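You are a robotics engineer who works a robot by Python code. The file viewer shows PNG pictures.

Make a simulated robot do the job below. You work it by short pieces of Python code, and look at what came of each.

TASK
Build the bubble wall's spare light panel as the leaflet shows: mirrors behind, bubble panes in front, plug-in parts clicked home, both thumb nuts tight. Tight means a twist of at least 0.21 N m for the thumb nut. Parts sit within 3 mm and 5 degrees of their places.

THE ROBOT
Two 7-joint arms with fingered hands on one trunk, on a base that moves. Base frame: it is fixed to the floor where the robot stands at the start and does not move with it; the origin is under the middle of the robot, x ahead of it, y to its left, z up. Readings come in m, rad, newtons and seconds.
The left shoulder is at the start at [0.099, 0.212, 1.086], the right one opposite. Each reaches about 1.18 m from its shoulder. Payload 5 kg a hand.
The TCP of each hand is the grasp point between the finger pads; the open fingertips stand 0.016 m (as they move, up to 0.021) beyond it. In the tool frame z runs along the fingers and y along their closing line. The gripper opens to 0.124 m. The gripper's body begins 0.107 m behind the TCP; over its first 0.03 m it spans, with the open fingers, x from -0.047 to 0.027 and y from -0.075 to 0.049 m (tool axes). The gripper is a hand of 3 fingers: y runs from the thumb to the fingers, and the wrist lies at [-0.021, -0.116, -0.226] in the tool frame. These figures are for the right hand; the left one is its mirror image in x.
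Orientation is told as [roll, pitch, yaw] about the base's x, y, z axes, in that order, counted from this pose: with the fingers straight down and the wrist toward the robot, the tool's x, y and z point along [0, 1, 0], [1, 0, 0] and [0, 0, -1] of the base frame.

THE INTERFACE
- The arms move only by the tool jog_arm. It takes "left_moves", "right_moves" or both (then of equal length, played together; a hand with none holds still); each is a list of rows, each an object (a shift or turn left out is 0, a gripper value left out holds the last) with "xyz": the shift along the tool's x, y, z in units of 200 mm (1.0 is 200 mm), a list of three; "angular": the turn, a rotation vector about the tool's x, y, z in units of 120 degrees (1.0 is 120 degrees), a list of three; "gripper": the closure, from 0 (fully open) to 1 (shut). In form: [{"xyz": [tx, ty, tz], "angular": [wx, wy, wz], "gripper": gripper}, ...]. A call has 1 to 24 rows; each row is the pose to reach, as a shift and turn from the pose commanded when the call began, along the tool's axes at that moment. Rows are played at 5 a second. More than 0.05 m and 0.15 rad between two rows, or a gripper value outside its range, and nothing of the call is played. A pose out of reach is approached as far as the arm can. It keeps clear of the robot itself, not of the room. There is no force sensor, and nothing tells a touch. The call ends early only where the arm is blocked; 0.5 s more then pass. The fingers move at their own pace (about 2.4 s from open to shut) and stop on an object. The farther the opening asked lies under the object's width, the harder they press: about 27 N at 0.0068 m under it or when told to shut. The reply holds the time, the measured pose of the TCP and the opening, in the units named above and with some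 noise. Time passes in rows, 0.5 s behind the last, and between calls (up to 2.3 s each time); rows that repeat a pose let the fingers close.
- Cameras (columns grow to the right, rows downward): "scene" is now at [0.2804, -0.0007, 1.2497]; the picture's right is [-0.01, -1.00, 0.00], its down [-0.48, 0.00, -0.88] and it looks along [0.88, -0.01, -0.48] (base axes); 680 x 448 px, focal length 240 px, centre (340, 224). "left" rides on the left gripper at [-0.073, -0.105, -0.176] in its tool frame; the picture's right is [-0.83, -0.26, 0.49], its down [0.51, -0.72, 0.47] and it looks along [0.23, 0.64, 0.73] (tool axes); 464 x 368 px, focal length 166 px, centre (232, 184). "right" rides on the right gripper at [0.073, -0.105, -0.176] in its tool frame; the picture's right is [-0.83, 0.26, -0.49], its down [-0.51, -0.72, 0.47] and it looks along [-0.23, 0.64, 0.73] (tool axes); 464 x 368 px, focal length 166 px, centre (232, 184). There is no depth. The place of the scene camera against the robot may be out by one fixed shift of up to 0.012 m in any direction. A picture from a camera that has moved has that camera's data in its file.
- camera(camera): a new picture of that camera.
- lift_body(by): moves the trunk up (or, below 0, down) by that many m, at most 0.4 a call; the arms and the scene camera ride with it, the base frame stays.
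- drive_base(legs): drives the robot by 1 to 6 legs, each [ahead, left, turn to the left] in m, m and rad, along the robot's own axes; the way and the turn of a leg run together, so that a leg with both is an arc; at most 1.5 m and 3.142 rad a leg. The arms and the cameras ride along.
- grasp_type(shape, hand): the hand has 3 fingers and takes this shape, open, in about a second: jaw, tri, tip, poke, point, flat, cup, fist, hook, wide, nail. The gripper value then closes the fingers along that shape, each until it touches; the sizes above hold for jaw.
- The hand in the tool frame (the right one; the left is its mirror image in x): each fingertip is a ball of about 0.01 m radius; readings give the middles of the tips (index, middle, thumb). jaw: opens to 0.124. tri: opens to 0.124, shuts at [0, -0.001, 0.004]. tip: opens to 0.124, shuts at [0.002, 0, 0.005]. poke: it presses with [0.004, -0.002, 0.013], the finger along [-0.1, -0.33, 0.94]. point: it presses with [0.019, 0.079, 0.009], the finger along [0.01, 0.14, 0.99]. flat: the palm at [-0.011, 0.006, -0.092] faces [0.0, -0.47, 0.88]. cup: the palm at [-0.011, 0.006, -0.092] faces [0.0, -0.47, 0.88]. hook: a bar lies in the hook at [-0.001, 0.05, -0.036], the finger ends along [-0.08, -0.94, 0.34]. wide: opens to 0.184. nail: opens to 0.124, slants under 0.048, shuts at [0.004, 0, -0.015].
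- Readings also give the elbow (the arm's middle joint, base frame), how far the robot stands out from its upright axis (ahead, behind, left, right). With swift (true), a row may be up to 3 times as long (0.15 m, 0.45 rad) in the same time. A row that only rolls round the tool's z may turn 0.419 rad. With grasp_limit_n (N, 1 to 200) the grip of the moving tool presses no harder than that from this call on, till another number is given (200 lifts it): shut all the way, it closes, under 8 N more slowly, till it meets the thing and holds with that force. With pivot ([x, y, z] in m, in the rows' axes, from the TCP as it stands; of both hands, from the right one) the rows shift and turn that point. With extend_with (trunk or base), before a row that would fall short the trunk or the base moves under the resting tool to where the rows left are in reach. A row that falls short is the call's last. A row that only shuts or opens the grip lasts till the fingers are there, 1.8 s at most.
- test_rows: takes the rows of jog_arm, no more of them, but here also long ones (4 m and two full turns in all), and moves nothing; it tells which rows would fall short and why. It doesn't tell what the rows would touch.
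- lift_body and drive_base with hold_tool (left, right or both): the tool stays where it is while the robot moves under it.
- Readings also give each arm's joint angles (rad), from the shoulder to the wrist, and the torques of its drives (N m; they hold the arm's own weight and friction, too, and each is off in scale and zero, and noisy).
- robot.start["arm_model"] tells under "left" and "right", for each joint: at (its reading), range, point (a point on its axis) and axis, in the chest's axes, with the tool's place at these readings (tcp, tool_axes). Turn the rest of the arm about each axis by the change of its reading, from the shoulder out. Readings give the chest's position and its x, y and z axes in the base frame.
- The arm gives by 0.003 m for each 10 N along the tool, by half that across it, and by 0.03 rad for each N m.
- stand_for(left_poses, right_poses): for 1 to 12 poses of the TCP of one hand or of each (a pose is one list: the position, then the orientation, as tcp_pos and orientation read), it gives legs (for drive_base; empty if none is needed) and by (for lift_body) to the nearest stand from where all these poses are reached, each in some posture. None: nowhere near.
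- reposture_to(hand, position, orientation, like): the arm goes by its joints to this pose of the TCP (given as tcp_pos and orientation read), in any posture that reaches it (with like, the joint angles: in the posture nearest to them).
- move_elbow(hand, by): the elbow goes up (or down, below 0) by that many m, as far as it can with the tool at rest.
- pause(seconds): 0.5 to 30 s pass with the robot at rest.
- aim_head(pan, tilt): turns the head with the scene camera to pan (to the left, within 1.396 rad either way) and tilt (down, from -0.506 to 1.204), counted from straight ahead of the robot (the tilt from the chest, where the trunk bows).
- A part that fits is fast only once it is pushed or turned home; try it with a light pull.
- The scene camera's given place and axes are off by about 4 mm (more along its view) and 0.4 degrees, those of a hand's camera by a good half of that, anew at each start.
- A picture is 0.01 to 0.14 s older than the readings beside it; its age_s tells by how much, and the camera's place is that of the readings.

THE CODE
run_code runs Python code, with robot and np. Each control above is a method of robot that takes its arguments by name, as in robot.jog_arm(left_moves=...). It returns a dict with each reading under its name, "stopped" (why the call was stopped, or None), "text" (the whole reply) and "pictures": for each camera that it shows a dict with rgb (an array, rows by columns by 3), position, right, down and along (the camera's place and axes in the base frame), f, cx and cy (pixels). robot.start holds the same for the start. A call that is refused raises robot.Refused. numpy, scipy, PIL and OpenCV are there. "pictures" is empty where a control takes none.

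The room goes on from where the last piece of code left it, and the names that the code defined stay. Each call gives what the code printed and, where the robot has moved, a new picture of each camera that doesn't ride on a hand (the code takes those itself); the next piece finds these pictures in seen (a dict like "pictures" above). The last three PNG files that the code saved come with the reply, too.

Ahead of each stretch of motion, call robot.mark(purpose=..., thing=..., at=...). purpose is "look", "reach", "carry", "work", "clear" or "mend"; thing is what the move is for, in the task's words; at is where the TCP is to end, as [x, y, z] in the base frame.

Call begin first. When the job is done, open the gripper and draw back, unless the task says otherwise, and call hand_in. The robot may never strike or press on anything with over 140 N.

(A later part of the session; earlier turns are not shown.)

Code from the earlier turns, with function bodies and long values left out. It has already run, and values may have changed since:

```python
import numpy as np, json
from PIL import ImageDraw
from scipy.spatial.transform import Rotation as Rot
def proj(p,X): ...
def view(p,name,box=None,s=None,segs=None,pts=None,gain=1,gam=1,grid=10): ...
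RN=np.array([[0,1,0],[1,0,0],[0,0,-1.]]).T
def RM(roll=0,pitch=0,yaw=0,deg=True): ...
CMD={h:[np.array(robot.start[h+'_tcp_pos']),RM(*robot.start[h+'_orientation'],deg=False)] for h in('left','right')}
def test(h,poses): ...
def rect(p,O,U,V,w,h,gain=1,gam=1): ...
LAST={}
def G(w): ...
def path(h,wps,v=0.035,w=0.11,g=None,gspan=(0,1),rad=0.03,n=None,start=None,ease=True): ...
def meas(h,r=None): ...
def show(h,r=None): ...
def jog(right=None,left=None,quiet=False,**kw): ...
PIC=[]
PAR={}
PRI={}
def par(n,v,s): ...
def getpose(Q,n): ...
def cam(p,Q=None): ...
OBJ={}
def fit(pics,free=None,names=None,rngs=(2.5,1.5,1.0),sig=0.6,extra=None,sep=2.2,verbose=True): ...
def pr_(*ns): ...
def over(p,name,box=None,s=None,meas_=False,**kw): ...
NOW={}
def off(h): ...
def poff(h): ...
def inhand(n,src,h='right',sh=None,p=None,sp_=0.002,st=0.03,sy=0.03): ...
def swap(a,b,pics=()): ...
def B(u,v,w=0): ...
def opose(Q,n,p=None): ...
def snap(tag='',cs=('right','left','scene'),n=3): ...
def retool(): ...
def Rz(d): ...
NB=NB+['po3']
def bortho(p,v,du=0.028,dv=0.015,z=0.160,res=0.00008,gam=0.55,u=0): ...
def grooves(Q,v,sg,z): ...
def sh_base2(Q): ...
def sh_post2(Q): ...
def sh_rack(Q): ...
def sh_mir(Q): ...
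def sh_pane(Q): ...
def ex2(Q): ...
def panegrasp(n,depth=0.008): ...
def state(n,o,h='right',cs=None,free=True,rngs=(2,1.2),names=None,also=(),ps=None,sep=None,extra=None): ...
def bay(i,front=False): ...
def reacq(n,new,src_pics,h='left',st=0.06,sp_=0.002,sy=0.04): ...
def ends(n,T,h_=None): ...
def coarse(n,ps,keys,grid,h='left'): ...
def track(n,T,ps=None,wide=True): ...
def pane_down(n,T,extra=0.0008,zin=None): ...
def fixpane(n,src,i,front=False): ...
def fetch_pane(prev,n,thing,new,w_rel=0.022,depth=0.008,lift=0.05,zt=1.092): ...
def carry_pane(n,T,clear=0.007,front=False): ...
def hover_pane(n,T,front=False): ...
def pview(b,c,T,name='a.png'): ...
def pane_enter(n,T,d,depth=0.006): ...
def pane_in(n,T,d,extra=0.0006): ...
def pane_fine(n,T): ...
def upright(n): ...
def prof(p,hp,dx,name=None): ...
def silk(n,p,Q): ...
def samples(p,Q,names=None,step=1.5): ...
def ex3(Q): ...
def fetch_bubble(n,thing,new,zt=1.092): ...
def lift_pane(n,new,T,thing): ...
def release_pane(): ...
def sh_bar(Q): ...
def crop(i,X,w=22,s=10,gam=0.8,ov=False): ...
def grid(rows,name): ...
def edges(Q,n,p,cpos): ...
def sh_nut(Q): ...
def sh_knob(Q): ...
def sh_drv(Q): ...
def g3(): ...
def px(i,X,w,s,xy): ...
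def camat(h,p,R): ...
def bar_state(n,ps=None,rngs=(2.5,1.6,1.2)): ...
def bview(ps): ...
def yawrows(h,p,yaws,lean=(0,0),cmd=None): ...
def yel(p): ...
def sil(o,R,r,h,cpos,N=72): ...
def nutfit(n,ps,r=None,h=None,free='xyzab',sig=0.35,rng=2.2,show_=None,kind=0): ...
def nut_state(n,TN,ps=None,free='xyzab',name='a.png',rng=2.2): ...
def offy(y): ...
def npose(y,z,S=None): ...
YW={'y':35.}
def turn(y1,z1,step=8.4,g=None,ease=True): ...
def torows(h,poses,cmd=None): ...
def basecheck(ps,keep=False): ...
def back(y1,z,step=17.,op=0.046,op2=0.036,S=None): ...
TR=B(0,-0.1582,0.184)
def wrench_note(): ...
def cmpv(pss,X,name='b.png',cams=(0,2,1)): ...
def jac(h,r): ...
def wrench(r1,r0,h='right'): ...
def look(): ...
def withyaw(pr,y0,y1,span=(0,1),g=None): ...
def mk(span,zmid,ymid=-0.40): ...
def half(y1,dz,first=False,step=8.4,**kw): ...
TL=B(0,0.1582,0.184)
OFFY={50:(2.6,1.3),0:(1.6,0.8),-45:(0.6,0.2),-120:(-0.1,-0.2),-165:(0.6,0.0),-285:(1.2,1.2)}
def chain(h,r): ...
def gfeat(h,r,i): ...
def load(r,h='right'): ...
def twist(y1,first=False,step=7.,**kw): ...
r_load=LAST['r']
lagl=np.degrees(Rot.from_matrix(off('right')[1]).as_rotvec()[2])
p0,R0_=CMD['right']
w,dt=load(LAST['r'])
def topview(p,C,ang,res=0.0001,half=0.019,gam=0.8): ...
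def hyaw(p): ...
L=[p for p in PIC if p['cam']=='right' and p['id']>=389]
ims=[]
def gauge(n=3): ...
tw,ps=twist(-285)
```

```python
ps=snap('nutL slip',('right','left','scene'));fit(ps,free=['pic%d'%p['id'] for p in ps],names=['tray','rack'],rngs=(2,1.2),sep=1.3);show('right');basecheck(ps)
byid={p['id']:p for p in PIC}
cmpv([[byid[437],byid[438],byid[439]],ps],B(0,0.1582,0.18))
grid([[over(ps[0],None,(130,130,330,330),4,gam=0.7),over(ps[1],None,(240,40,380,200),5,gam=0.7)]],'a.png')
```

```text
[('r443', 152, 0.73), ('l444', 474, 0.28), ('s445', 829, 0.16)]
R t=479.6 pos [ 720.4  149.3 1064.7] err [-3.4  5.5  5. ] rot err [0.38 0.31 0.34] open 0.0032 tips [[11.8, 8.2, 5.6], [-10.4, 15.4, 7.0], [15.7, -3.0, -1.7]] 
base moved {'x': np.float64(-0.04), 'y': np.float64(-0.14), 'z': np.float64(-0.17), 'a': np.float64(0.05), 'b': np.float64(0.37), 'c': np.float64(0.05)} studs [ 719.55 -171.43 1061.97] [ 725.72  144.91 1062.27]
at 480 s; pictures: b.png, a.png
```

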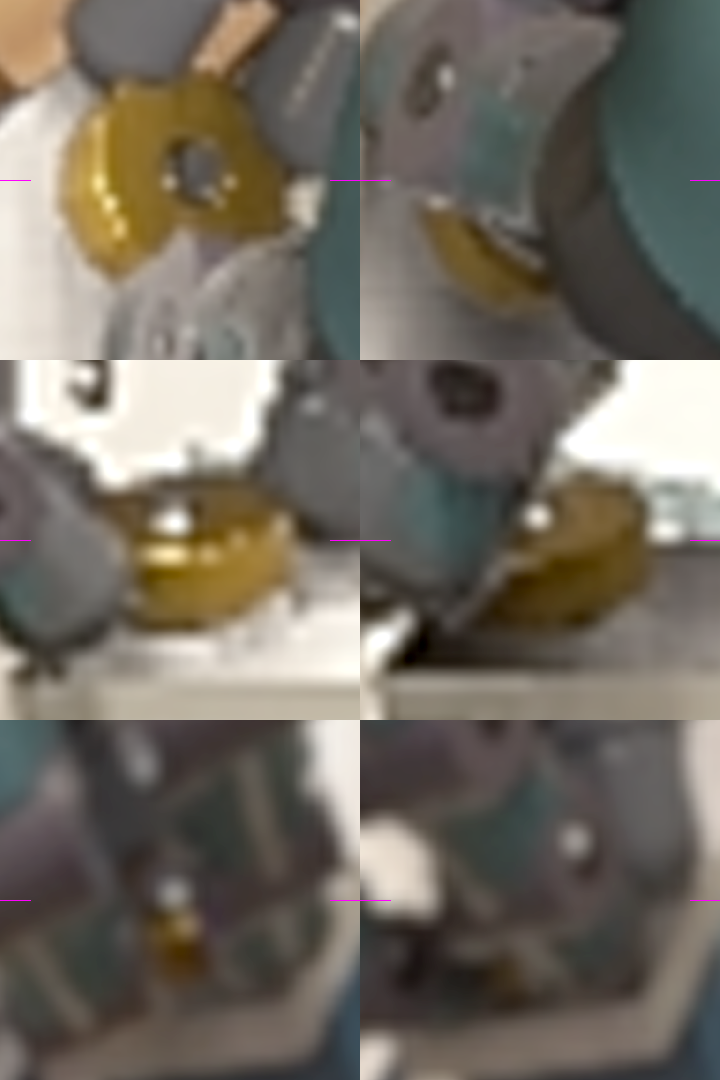

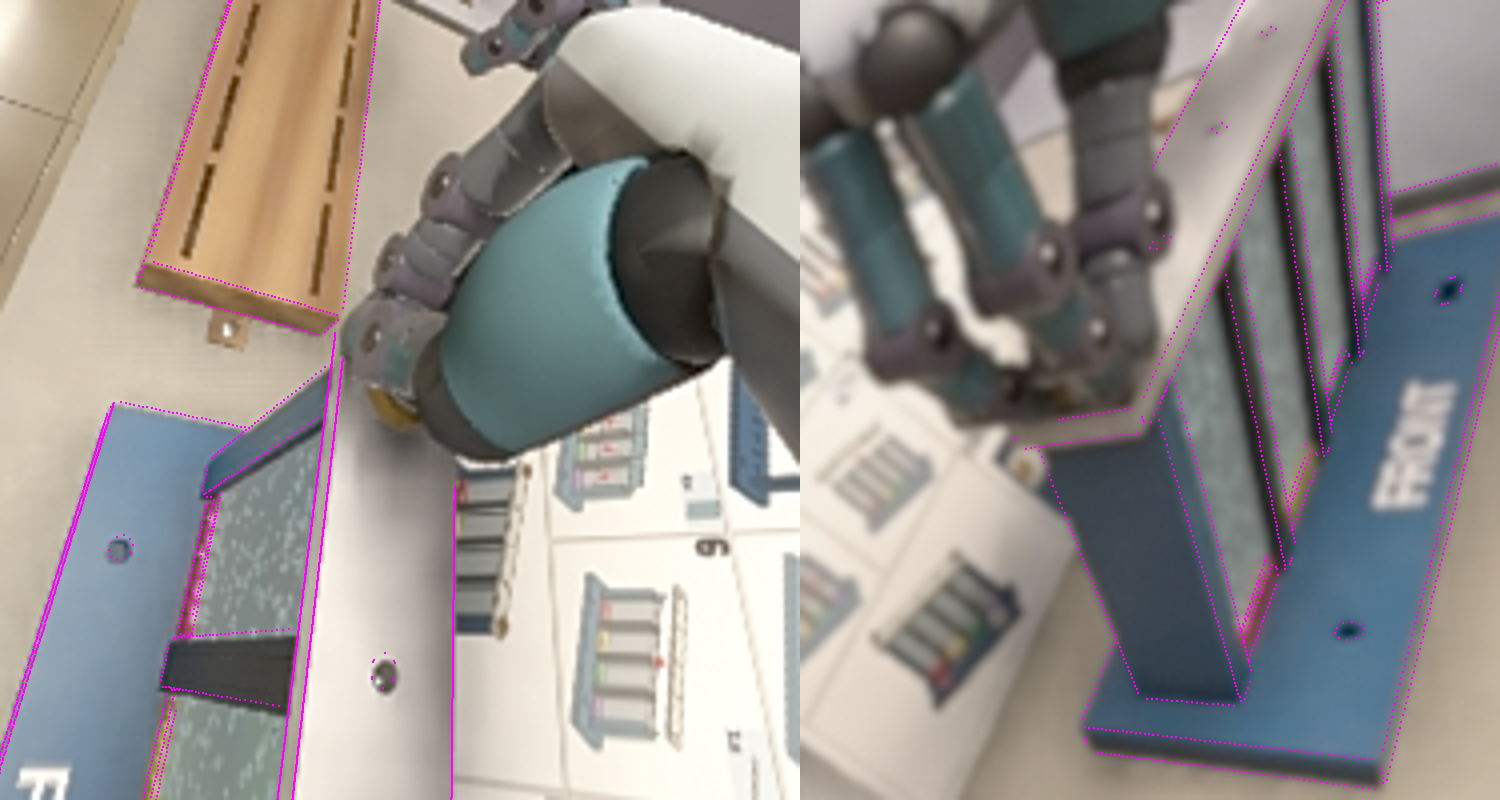

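```python
p0,R0_=CMD['right'];robot.mark(purpose='mend',thing='thumb nut',at=[0.7247,0.1453,1.0595])
pa=p0+[-0.003,0.004,0]
pe,Re=npose(-255,1.0578)
rows=[(pa+[0,0,0.007],R0_,G(0.003)),(pa+[0,0,0.016],R0_,G(0.003)),(pa+[0.001,-0.001,0.023],R0_,G(0.012)),(np.r_[pe[:2],1.083],RM(0,0,-279),G(0.028)),(np.r_[pe[:2],1.082],RM(0,0,-271),G(0.040)),(np.r_[pe[:2],1.078],RM(0,0,-263),G(0.040)),(np.r_[pe[:2],1.069],RM(0,0,-256),G(0.040)),(np.r_[pe[:2],1.061],Re,G(0.038)),(pe,Re,G(0.036))]
jog(right=rows);YW['y']=-255
ps=look();w,dt=load(LAST['r']);print('free: twist %.2f'%-w[5],w[:3].round(1),dt.round(2));r_free=LAST['r']
d,_=nut_state('nutL',TL,ps)
```

```text
R t=481.7 pos [ 725.9  143.1 1060.6] err [ 1.9 -0.9  2.8] rot err [ 0.26 -0.29  0.02] open 0.0353 tips [[11.5, 27.2, 4.8], [-11.8, 26.1, 5.6], [-0.2, -28.0, 4.4]] 
act-cmd [2.61 1.41 3.16] yaw lag 0.03 deg tq [51.13, -2.43, 17.92, -6.7, 0.7, -0.37, -0.47] tips [[11.5, 27.2, 4.8], [-11.8, 26.1, 5.6], [-0.2, -28.0, 4.4]]
free: twist 0.07 [-0.1 -0.1 -3.4] [-1.53 -1.52 -2.27  0.47 -0.31  0.2   0.02]
[('r446', 529, 0.18), ('l447', 1278, 0.31), ('s448', 1963, 0.23)]
nutfit [('r', 43), ('l', 0), ('s', 67)] bias [-0.06  0.   -0.19]
nutL x=0.58(0.34) y=158.57(0.32) z=183.44(0.33) a=0.04(0.55) b=-0.07(0.55)
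nut top - place [ 0.58  0.37 -0.56] collar foot [ 0.6   0.38 -0.56] tilt [-0.07 -0.04]
right actual [ 726.78  145.93 1060.93] eul [ -0.37  -0.35 105.04] act-cmd [2.74 1.92 3.13] [ 0.43 -0.27  0.04]
at 482 s; pictures: scene, a.png
```

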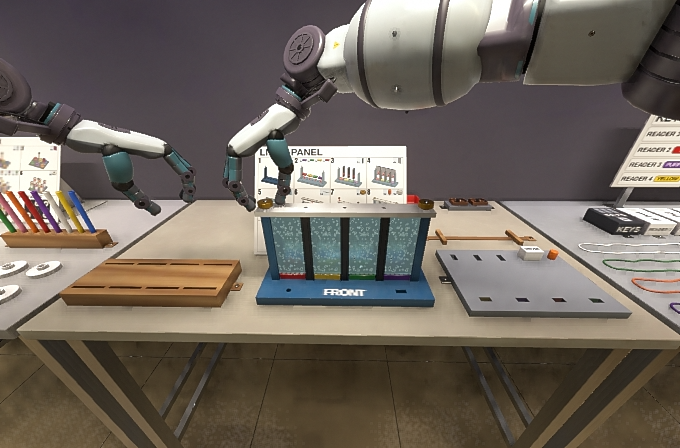

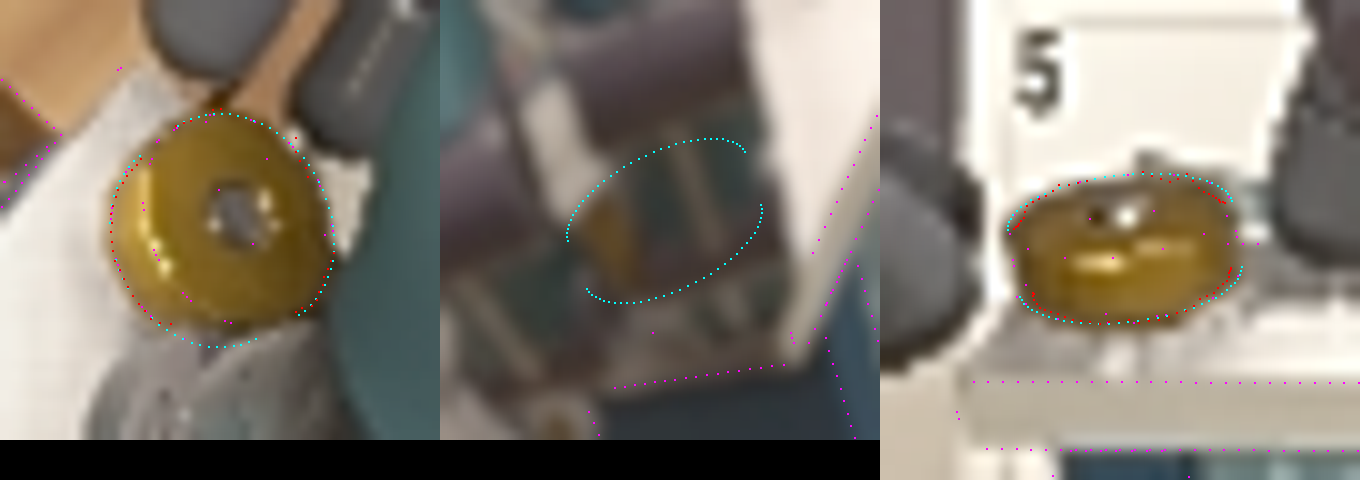

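```python
OFFY[-255]=(1.8,1.4);OFFY[-285]=(1.8,1.4)
pe,Re=npose(-255,1.0592)
robot.mark(purpose='work',thing='thumb nut',at=[0.7247,0.1453,1.0605])
jog(right=[(pe,Re,G(0.030)),(pe,Re,1.0)]+turn(-279,1.0592,step=6.5),quiet=True)
ps=look();rsL=gauge(2);show('right')
```

```text
act-cmd [ 0.77  0.15 -0.18] yaw lag 0.69 deg tq [50.9, -1.2, 19.12, -10.51, 0.43, -1.68, -0.35] tips [[12.1, 17.9, 3.0], [-11.9, 21.3, 3.4], [-4.4, -20.6, 2.2]]
twist [0.25 0.05 0.03] mean 0.108 F [1.6 2.  0.7] J5-7 [ 0.05 -0.69  0.08] lag [0.82 0.53 0.53]
R t=484.9 pos [ 724.4  141.2 1059.7] err [ 1.1 -2.4  0.5] rot err [ 0.02 -0.24  0.53] open 0.0247 tips [[11.3, 19.0, 4.8], [-13.1, 20.4, 2.7], [-2.5, -20.1, 1.8]]
at 485 s; pictures: scene
```

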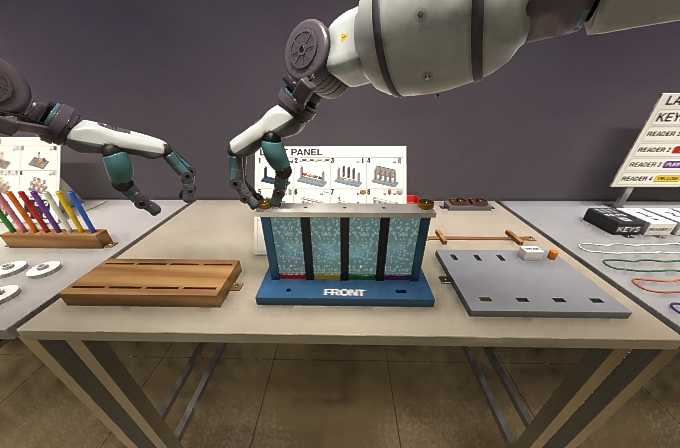

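```python
p0,R0_=CMD['right'];robot.mark(purpose='clear',thing='thumb nut',at=(p0+[0,0,0.035]).tolist())
jog(right=[(p0,R0_,G(0.036))],quiet=True);w,dt=load(LAST['r']);print('free: twist %.2f'%-w[5],w[:3].round(1),'lag',np.degrees(Rot.from_matrix(meas('right')[1]@CMD['right'][1].T).as_rotvec()[2]).round(2))
S_=np.array([0.7184,-0.1712]);OFFY={-200:(1.0,0.6),-250:(1.0,1.0),-300:(1.4,1.2)};tin=np.array([0.0002,0.0008])
pe,Re=npose(-250,1.0594)
robot.mark(purpose='reach',thing='thumb nut',at=[0.7184,-0.1712,1.060])
st=(p0+[0,0,0.012],R0_,G(0.044))
pr=path('right',[(p0+[0,0,0.036],R0_,0.018),(pe+[0,0,0.036],Re,0.018),(pe+[0,0,0.010],Re)],v=0.036,start=st,g=(G(0.046),G(0.044)))
pr=[st]+pr+[(pe+[0,0,0.003],Re,G(0.040)),(pe,Re,G(0.036))];t=test('right',pr);print(t);assert t.startswith('every')
jog(right=pr);YW['y']=-250
ps=look();w,dt=load(LAST['r']);print('free: twist %.2f'%-w[5],w[:3].round(1),dt.round(2));r_free=LAST['r']
d,_=nut_state('nutR',TR,ps)
```

```text
free: twist -0.04 [-0.3 -0.7  0.8] lag 0.02
every row is in reach
right fingertips at the last pose, as now bent (base frame): [[0.698, -0.152, 1.055], [0.721, -0.143, 1.056], [0.73, -0.198, 1.057]]
R t=489.9 pos [ 719.2 -171.5 1060. ] err [1.  0.6 0.6] rot err [ 0.02 -0.05 -0.11] open 0.0396 tips [[12.3, 29.5, 4.4], [-11.7, 27.0, 5.6], [-0.5, -28.1, 3.2]] 
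act-cmd [1.76 2.63 0.53] yaw lag -0.11 deg tq [48.29, -10.93, 21.08, -3.68, 1.29, -0.29, -0.53] tips [[12.3, 29.5, 4.4], [-11.7, 27.0, 5.6], [-0.5, -28.1, 3.2]]
free: twist -0.04 [ 0.5 -1.   0.4] [ 1.29 -0.37  0.62  0.41 -0.23  0.11 -0.05]
[('r452', 636, 0.3), ('l453', 1316, 0.28), ('s454', 1944, 0.22)]
nutfit [('r', 54), ('l', 4), ('s', 42)] bias [-0.08 -0.   -0.04]
nutR x=0.51(0.33) y=-158.82(0.27) z=183.31(0.29) a=-0.10(0.56) b=0.01(0.55)
nut top - place [ 0.51 -0.62 -0.69] collar foot [ 0.51 -0.64 -0.69] tilt [0.01 0.1 ]
right actual [ 720.   -169.46 1059.93] eul [ -0.15  -0.31 109.89] act-cmd [1.78 2.66 0.53] [ 0.34 -0.03 -0.11]
at 490 s; pictures: scene, a.png
```

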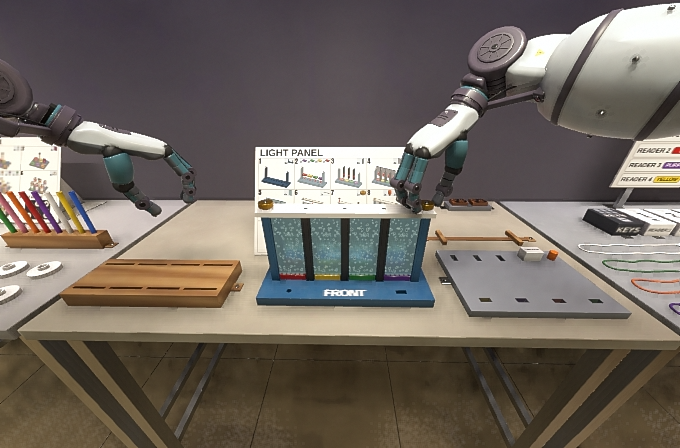

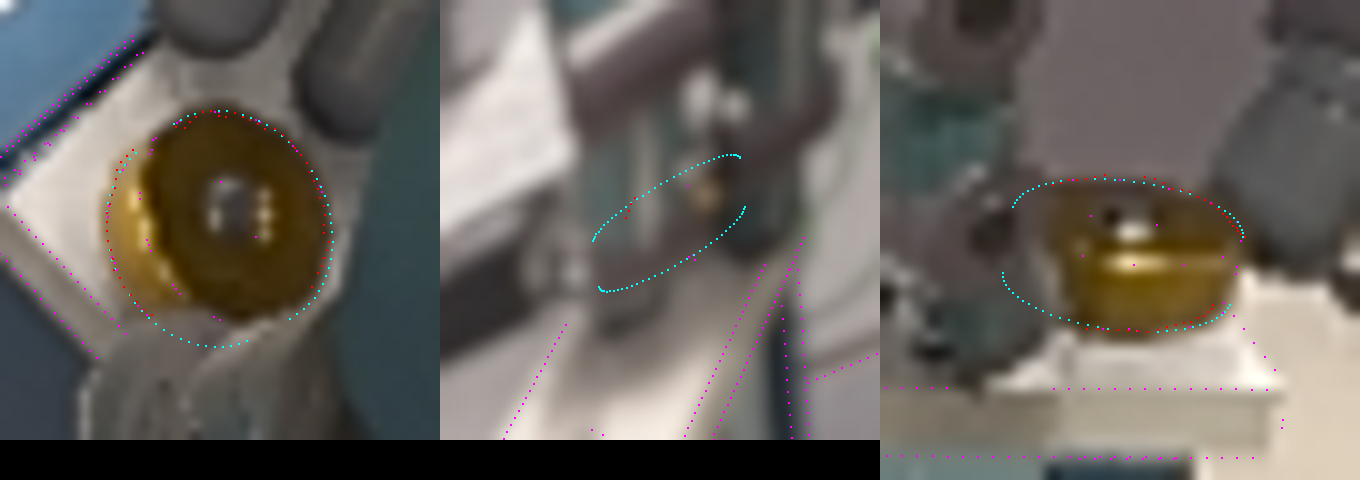

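```python
OFFY={-200:(1.0,0.6),-250:(1.1,2.0),-300:(1.3,1.8)}
pe,Re=npose(-250,1.0592)
robot.mark(purpose='work',thing='thumb nut',at=[0.7184,-0.1712,1.060])
jog(right=[(pe,Re,G(0.030)),(pe,Re,1.0)]+turn(-282,1.0592,step=7),quiet=True)
ps=look();r_load=LAST['r'];w,dt=load(r_load);print('twist %.2f'%-w[5],w[:3].round(1),dt[4:].round(2));show('right')
```

```text
act-cmd [ 2.42  0.28 -0.39] yaw lag 0.58 deg tq [42.55, -15.8, 22.22, -3.12, 1.58, -0.9, -0.26] tips [[13.1, 18.5, 4.6], [-12.6, 17.9, 2.9], [-5.4, -19.6, 2.1]]
twist 0.09 [-1.8  3.2 -0.4] [ 0.76 -0.14  0.22]
R t=492.1 pos [ 720.6 -175.3 1059.1] err [ 2.7 -1.9 -0.1] rot err [-0.01 -0.06  0.67] open 0.0211 tips [[13.1, 18.5, 4.6], [-12.6, 17.9, 2.9], [-5.4, -19.6, 2.1]]
at 492 s; pictures: scene
```

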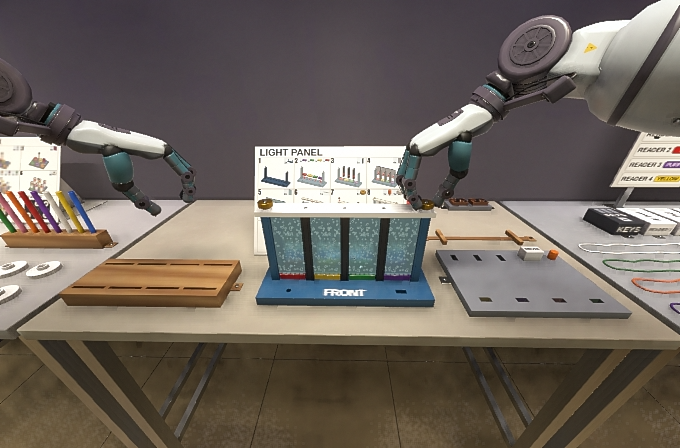

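```python
LEAN=-20.
KP=getpose(PAR,'knob0')[0];DP=getpose(PAR,'drv0')[0];print(KP,DP,PAR['kn.h'],PAR['kn.r'])
KS=B(PAR['ks.x'],PAR['ks.y'],0);DS=B(PAR['ds.x'],PAR['ds.y'],0);print(KS,DS)
def ypath(pts,n,y0,y1,r0,r1,span=(0,1),start=None,g=None,gspan=(0,1)):
    R_=CMD['right'][1];pr=path('right',[(p[0],R_)+tuple(p[1:]) for p in pts],n=n,start=None if start is None else (start,R_),g=g,gspan=gspan)
    t=np.clip((np.arange(1,n+1)/n-span[0])/(span[1]-span[0]),0,1);s=np.where(t<0.15,t**2/(2*0.15*0.85),np.where(t>0.85,1-(1-t)**2/(2*0.15*0.85),(t-0.075)/0.85))
    return [(p[0],RM(r0+(r1-r0)*k,0,y0+(y1-y0)*k),p[2]) for p,k in zip(pr,s)]
p0=CMD['right'][0]
for yk in(-215,-230):
    a1=ypath([(p0+[0,0,0.04],0.02),((0.73,-0.30,1.09),0.05),(KP+[0,0,0.08],0.04),(KP+[0,0,-0.003],)],8,-282,yk,0,LEAN)
    a2=ypath([(KP+[0,0,0.08],0.03),((0.65,-0.33,0.99),0.05),(KS+[-0.02,0,0.09],0.03),(KS+[0,0,0.017],)],10,yk,-271.2,LEAN,LEAN,span=(0.1,0.6),start=KP)
    a3=ypath([(KS+[-0.02,0,0.09],0.03),((0.65,-0.33,0.99),0.05),(DP+[0,0,0.06],0.03),(DP+[0,0,-0.006],)],6,-271.2,-271.2,LEAN,LEAN,start=KS)
    print(yk,test('right',a1+a2+a3))
```

```text
[ 0.7892 -0.5476  0.8901] [ 0.7901 -0.4893  0.8961] 0.019314371732979157 0.00862348225870437
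[0.6708 0.1083 0.8753] [ 0.6661 -0.1319  0.8753]
-215 every row is in reach
right fingertips at the last pose, as now bent (base frame): [[0.781, -0.47, 0.882], [0.805, -0.471, 0.892], [0.797, -0.509, 0.89]]
-230 every row is in reach
right fingertips at the last pose, as now bent (base frame): [[0.781, -0.47, 0.882], [0.805, -0.471, 0.892], [0.797, -0.509, 0.89]]
at 492 s; pictures: scene
```

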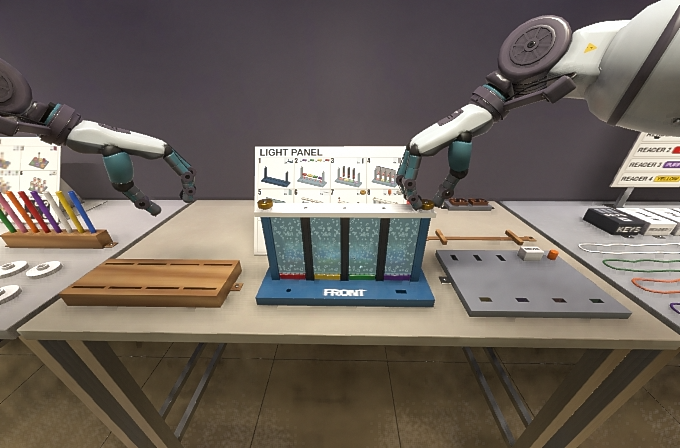

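```python
p0,R0_=CMD['right'];robot.mark(purpose='clear',thing='thumb nut',at=(p0+[0,-0.03,0.04]).tolist())
jog(right=[(p0,R0_,G(0.036)),(p0+[0,0,0.012],R0_,G(0.046)),(p0+[0,-0.003,0.030],R0_,G(0.056)),(p0+[0,-0.025,0.040],RM(0,0,-279),G(0.066))])
print('free lag',np.degrees(Rot.from_matrix(meas('right')[1]@CMD['right'][1].T).as_rotvec()[2]).round(2))
YK=-215.;Rk=RM(LEAN,0,YK);PIN=np.array([0.0008,-0.0005,0.0042])
KC=np.r_[KP[:2],0.8828];gp=KC-Rk@PIN-[0.001,0.001,0.0005]
robot.mark(purpose='reach',thing='orange knob',at=(KC-Rk@PIN).tolist())
LAST['r']=robot.grasp_type(shape='tip',hand='right')
pr=ypath([((0.73,-0.30,1.09),0.05),(gp+[0,0,0.10],0.04),(gp+[0,0,0.028],)],17,-279,YK,0,LEAN,span=(0.05,0.85),g=(0,G(0.036)),gspan=(0,0.65))
t=test('right',pr);print(t);assert t.startswith('every');jog(right=pr)
a,c=snap('knob pre',('right','scene'))
par('knob0.x',KP[0],0.003);par('knob0.y',KP[1],0.003);par('knob0.z',KP[2],0.001)
state('knob0',KP,'right',names=['knob0','tray','drv0','bar']+NB,ps=[a,c],sep=1.2,rngs=(2.5,1.5,1.2),also=['kn'])
print(PAR['kn.r'],PAR['kn.h'])
grid([[over(a,None,(170,170,300,300),6),over(c,None,(510,205,600,290),7)]],'a.png')
```

```text
R t=494.3 pos [ 717.5 -198.4 1101.1] err [-0.4  0.   1.9] rot err [ 0.26 -0.16 -0.33] open 0.0638 tips [[12.4, 42.0, 4.9], [-12.0, 43.5, 3.6], [0.6, -42.6, 4.5]] 
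free lag -0.33
every row is in reach
right fingertips at the last pose, as now bent (base frame): [[0.731, -0.508, 0.91], [0.788, -0.556, 0.97], [0.847, -0.589, 0.912]]
R t=499.2 pos [ 788.6 -549.2  913.4] err [ 1.2 -0.3 -1.1] rot err [ 0.22  0.12 -0.21] open 0.0373 tips [[1.2, 28.0, 4.6], [-12.9, -5.0, -56.7], [0.1, -28.8, 4.5]] 
[('r458', 292, 0.65), ('s459', 1613, 0.22)]
part-place [-0.01  0.53  0.04] turn [0.   0.   0.16]
knob0 x=789.19(0.38) y=-547.07(0.69) z=890.15(0.62)
right actual [ 788.32 -546.72  915.64] eul [-20.24  -0.26 144.81] act-cmd [0.93 2.15 1.12] [ 0.35  0.08 -0.19]
0.00872115322121821 0.018000206166071488
at 499 s; pictures: scene, a.png
```

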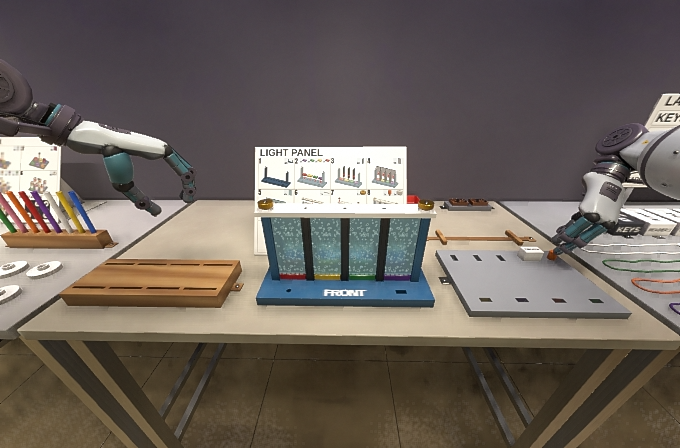

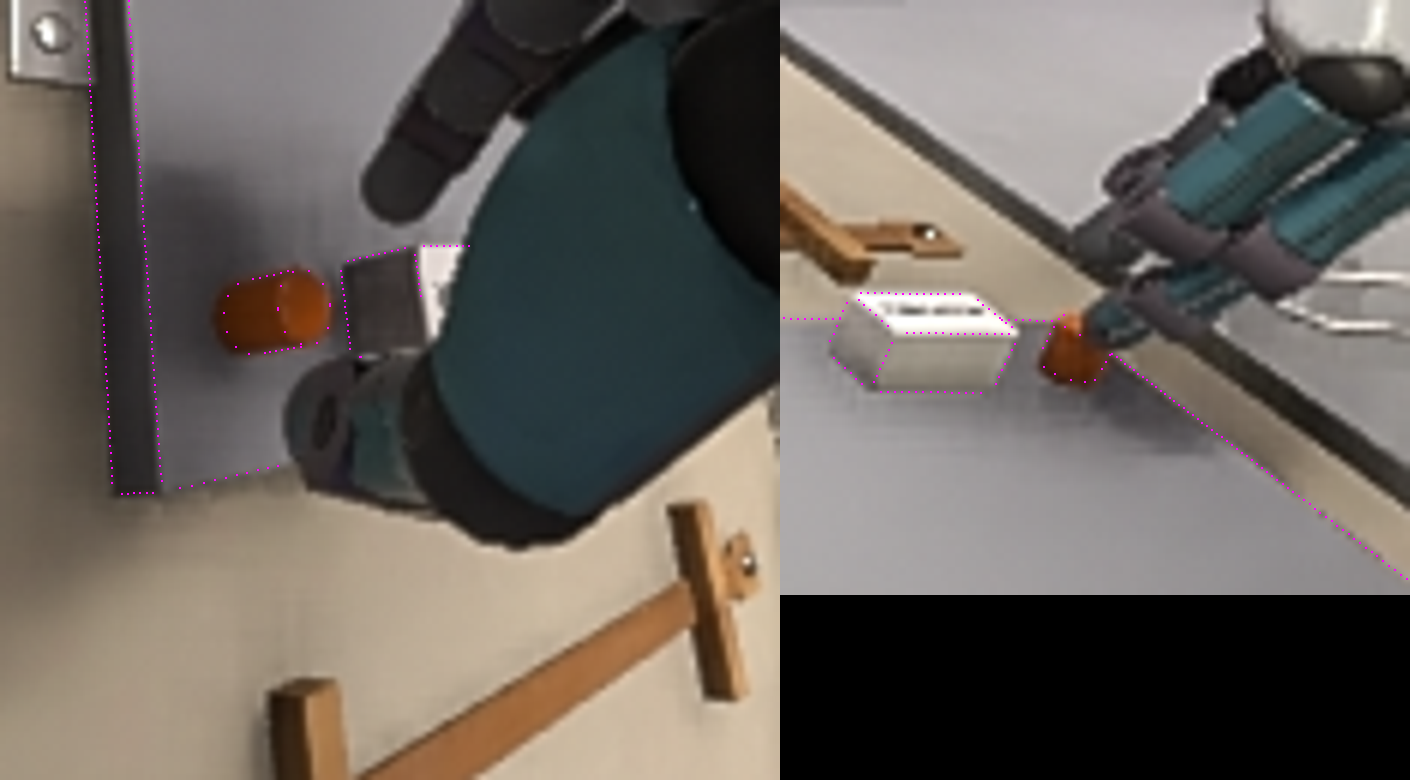

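```python
par('kn.h',0.0204,0.0005);par('kn.r',0.0089,0.0002)
state('knob0',KP,'right',names=['knob0','tray','drv0','bar']+NB,ps=[a,c],sep=1.2,rngs=(2.0,1.5,1.2),also=['kn']);print(PAR['kn.r'],PAR['kn.h'])
KP2=getpose(PAR,'knob0')[0];PIN=np.array([0.0010,-0.0010,0.0044])
p0,R0_=CMD['right'];tp,tR=NOW['tool']['right'];KC=np.r_[(KP2[:2]*0.7+KP[:2]*0.3),0.8828];q=p0+(KC-tR@PIN-tp);print(q-p0)
jog(right=[(q+[0,0,0.019],R0_,G(0.031)),(q+[0,0,0.009],R0_,G(0.028)),(q+[0,0,0.003],R0_,G(0.026)),(q,R0_,G(0.025)),(q,R0_,1.0)],grasp_limit_n=22)
a,c=snap('knob held',('right','scene'))
inhand('kH0','knob0',h='right',st=0.03,sy=1e-5,sp_=0.0015);swap('knob0','kH0',[a,c])
state('kH0',KP2,'right',names=['kH0','tray','drv0','bar']+NB,ps=[a,c],sep=1.2,rngs=(2,1.2))
grid([[over(a,None,(190,180,270,260),9),over(c,None,(520,225,590,285),10)]],'a.png')
```

```text
[('r458', 297, 0.6), ('s459', 1617, 0.22)]
part-place [-0.07  0.37 -0.16] turn [0.   0.   0.16]
knob0 x=789.14(0.35) y=-547.23(0.60) z=889.95(0.53)
right actual [ 788.3  -546.66  915.68] eul [-20.24  -0.27 144.81] act-cmd [0.91 2.22 1.16] [ 0.35  0.08 -0.19]
0.008897063590554222 0.02056864563130928
[-0.0003 -0.0006 -0.0284]
R t=501.3 pos [ 788.5 -547.8  885.3] err [ 1.4  1.7 -0.8] rot err [ 0.22  0.12 -0.39] open 0.0197 tips [[2.8, 15.8, 3.9], [-11.5, -4.3, -66.9], [0.2, -15.5, 2.4]] 
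[('r460', 257, 1.08), ('s461', 1606, 0.22)]
part-place [-1.75  0.98  0.78] turn [-0.2   0.45  0.27]
kH0 x=1.16(0.73) y=-2.24(0.60) z=2.52(0.73) a=-17.20(1.60) b=11.53(1.57)
right actual [ 787.63 -547.89  887.58] eul [-20.19  -0.19 144.7 ] act-cmd [0.52 1.58 1.46] [ 0.26  0.05 -0.3 ]
at 501 s; pictures: scene, a.png
```

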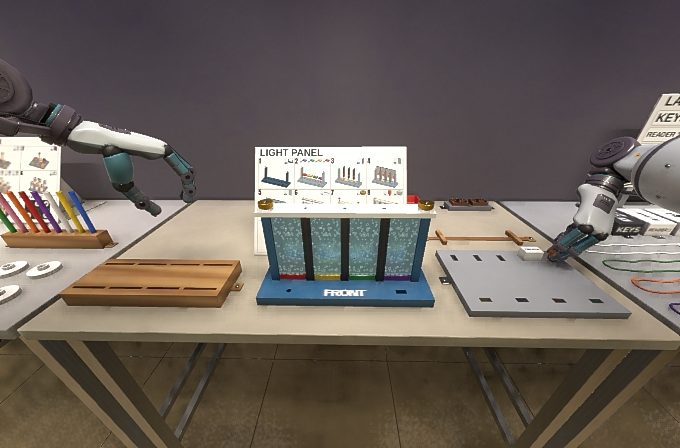

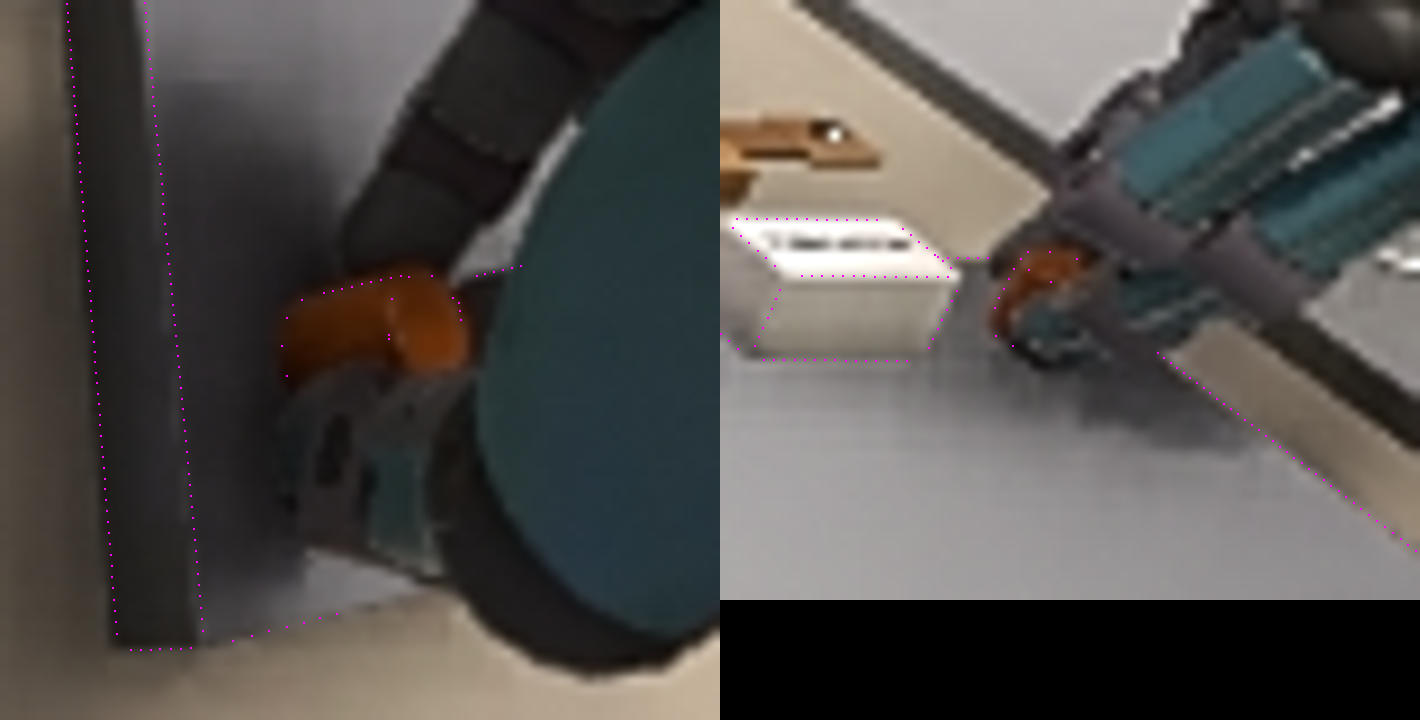

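```python
def setaxis(n,ax):
    "tilt of a round part, with no turn about its own axis"
    b=np.arcsin(np.clip(ax[0]/max(np.hypot(ax[0],ax[2]),1e-9),-1,1));a=-np.arcsin(ax[1]);par(n+'.a',a,PRI[n+'.a'][1]);par(n+'.b',b,PRI[n+'.b'][1]);par(n+'.c',0.,1e-5)
tp,tR=NOW['tool']['right'];tRn=tR@RN.T
setaxis('kH0',tRn.T@[0,0,1.]);t_=tRn.T@(KP2-tp)
for k,v in zip('xyz',t_): par('kH0.'+k,v,0.001)
pr_('kH0')
par('kp.r',0.005,0.0005);par('kp.h',0.013,0.002)
def sh_knob2(Q): return sh_knob(Q)+[('cyl',0,0,-Q['kn.h']-Q['kp.h']+0.003,-Q['kn.h'],Q['kp.r'])]
OBJ['kH0']=(sh_knob2,'right')
TK=KS+[0,0,0.0205];YS=-271.2;Rs=RM(LEAN,0,YS)
tpK=TK+[0,0,0.020]-(Rs@RN.T)@t_-[0.001,0.0015,0.001]
robot.mark(purpose='carry',thing='orange knob',at=(TK-(Rs@RN.T)@t_).tolist())
p0,R0_=CMD['right']
first=[(p0+[0,0,z],R0_,None) for z in(0.004,0.011,0.022)]
pr=ypath([(p0+[0,0,0.065],0.03),((0.645,-0.31,0.96),0.08),((0.648,0.09,0.95),0.03),(tpK+[-0.002,0,0.010],0.005),(tpK,)],25,YK,YS,LEAN,LEAN,span=(0.03,0.45),start=first[-1][0])
pr=first+pr;print(max(np.linalg.norm(pr[i+1][0]-pr[i][0]) for i in range(len(pr)-1)));t=test('right',pr[4:]);print(t);assert t.startswith('every')
jog(right=pr[:4],quiet=True) if False else None
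jog(right=pr+[pr[-1]])
ps=snap('kH1',('right','left','scene'));reacq('kH0','kH1',ps,h='right',st=0.05,sp_=0.0012,sy=1e-5)
def kview(ps,X,name='a.png',w=(30,22,20)):
    ims=[]
    for p,wd in zip(ps,w):
        u=proj(cam(p),X)[0];ims.append(over(p,None,(int(u[0])-wd,int(u[1])-wd,int(u[0])+wd,int(u[1])+wd),int(260/wd),gam=0.7))
    grid([ims],name)
fit(ps,free=['pic%d'%p['id'] for p in ps],names=['bar','tray','rack','b1','b2','b3','b4']+NB,rngs=(2,1.2),sep=1.3);retool();poff('right')
kview(ps,KS+[0,0,0.02]);view(ps[0],'b.png',None,3,gam=0.7)
```

```text
kH0 x=-0.84(0.73) y=-2.14(0.60) z=1.74(0.73) a=20.19(1.60) b=0.20(1.57)
0.03185167907338346
every row is in reach
right fingertips at the last pose, as now bent (base frame): [[0.669, 0.124, 0.908], [0.658, 0.104, 0.98], [0.67, 0.092, 0.911]]
R t=508.9 pos [670.1 109.5 911.2] err [ 1.7  1.9 -1.2] rot err [-0.05  0.12 -0.05] open 0.0161 tips [[2.8, 15.0, 3.8], [-12.5, -2.4, -72.1], [1.6, -17.6, 3.5]] 
[('r462', 683, 0.89), ('l463', 1007, 0.27), ('s464', 1334, 0.22)]
right actual [670.27 110.21 911.3 ] eul [-19.92  -0.12  88.71] act-cmd [ 1.84  2.58 -1.12] [ 0.12  0.07 -0.09]
at 509 s; pictures: scene, a.png, b.png
```

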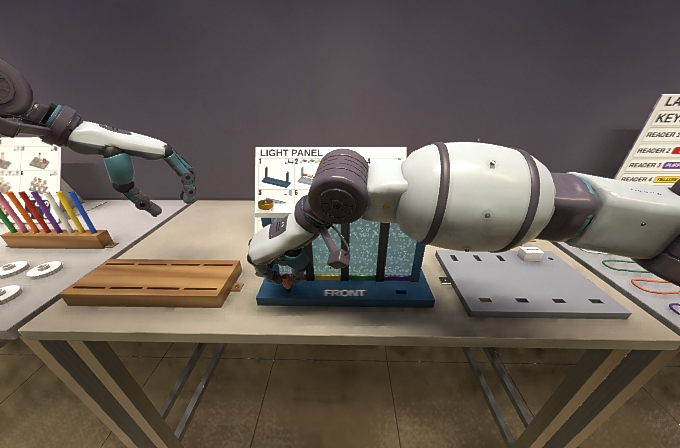

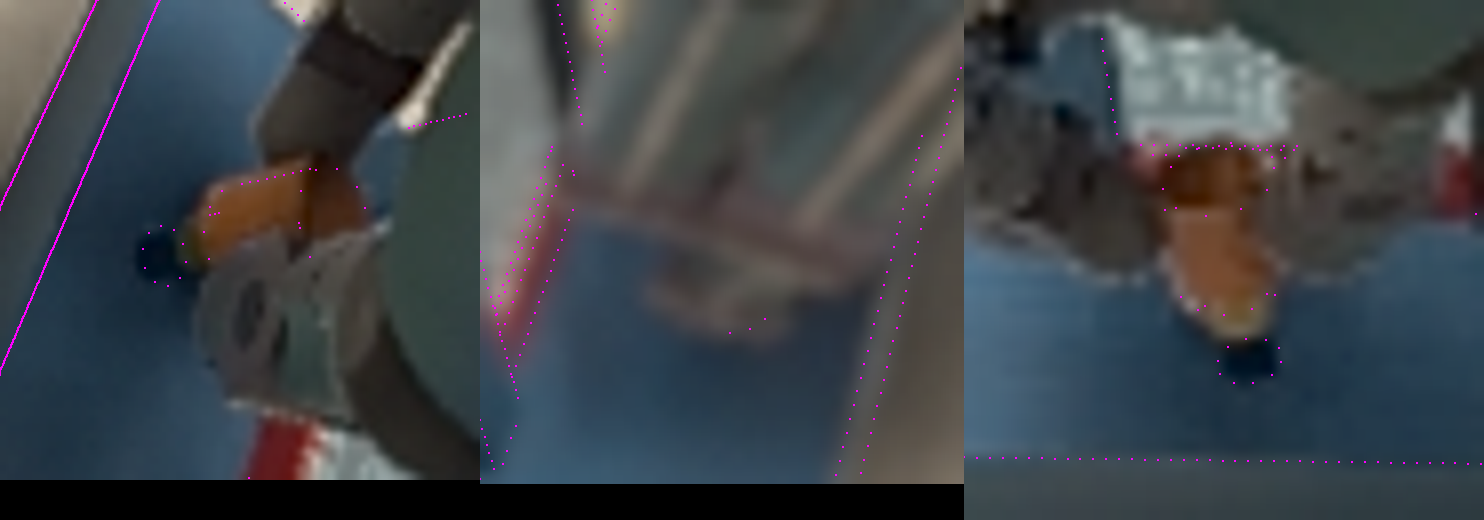

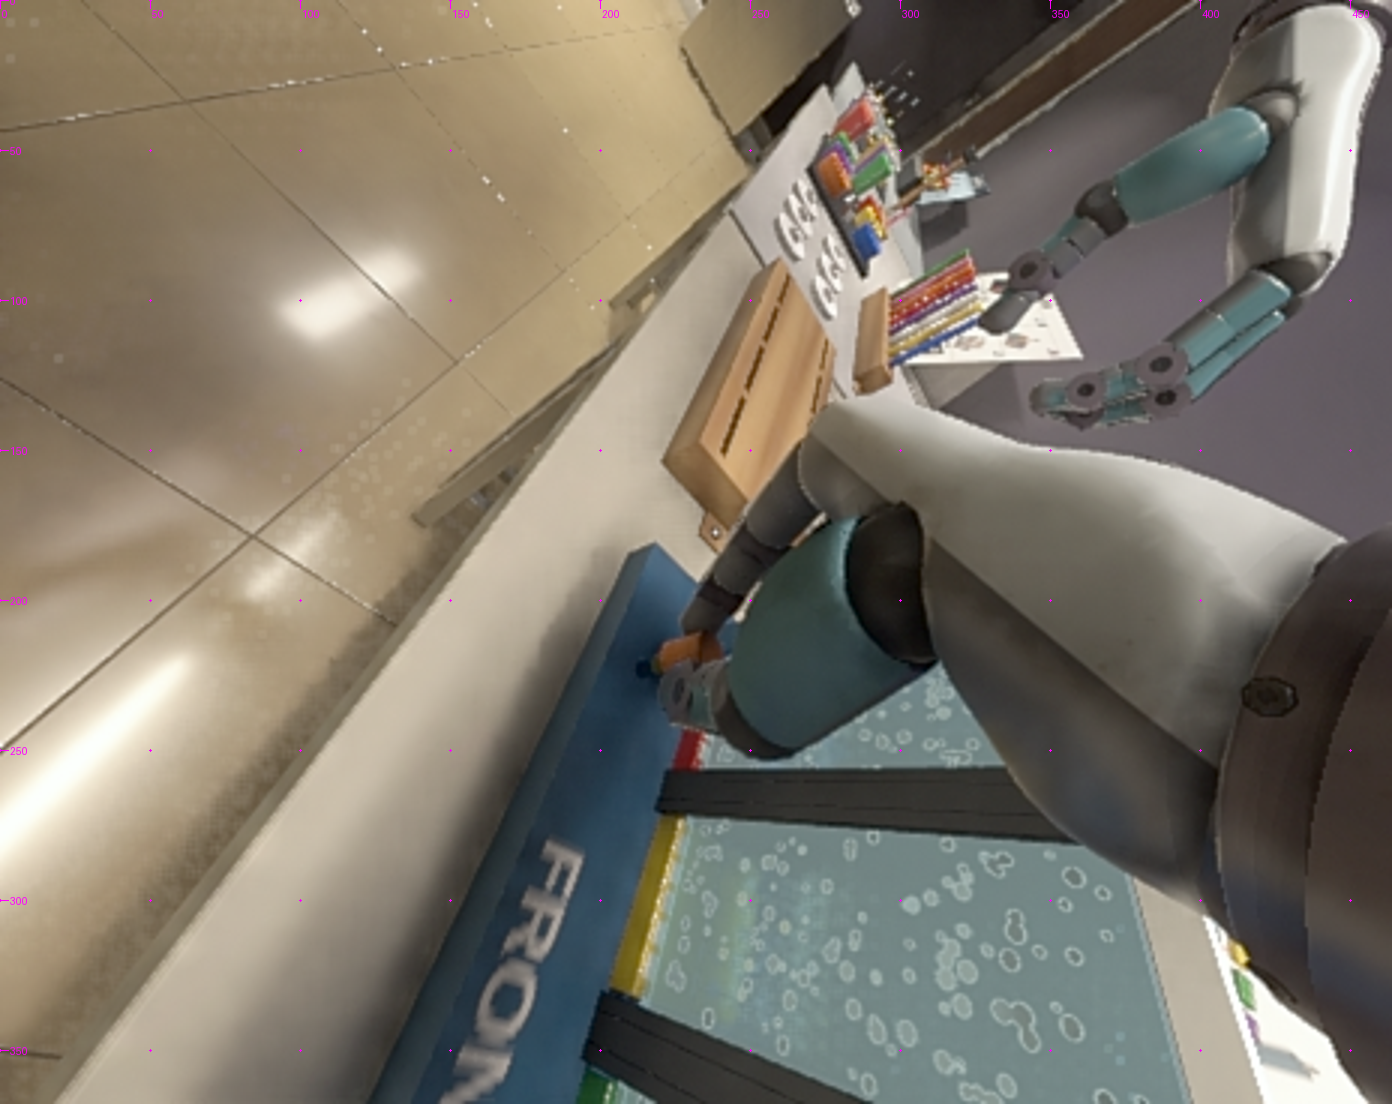

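```python
def drawcan(p,n,box,S,gam=0.6,extra=()):
    im=over(p,None,box,S,gam=gam);d=ImageDraw.Draw(im);c=cam(p);o,R=opose(PAR,n,p);an=np.linspace(0,2*np.pi,40)
    for r,z,col in ((PAR['kn.r'],0,(0,255,255)),(PAR['kn.r'],-PAR['kn.h'],(0,255,0)),(PAR['kp.r'],-PAR['kn.h']-PAR['kp.h'],(255,255,0))):
        for q in proj(c,np.c_[r*np.cos(an),r*np.sin(an),z+0*an]@R.T+o): x,y=(q-box[:2])*S;d.point([(x,y),(x+1,y)],fill=col)
    return im
def kv(ps,n,name='a.png'):
    ims=[]
    for p,wd,S in ((ps[0],22,16),(ps[-1],14,25)):
        o,R=opose(PAR,n,p);u=proj(cam(p),o-R[:,2]*0.018)[0];box=(int(u[0])-wd,int(u[1])-wd,int(u[0])+wd,int(u[1])+wd);ims.append(drawcan(p,n,box,S));print(box)
    grid([ims],name)
kv(ps,'kH1');over(ps[0],'b.png',(100,150,330,368),5,gam=0.6)
```

```text
(204, 198, 248, 242)
(273, 269, 301, 297)
at 509 s; pictures: a.png, b.png
```

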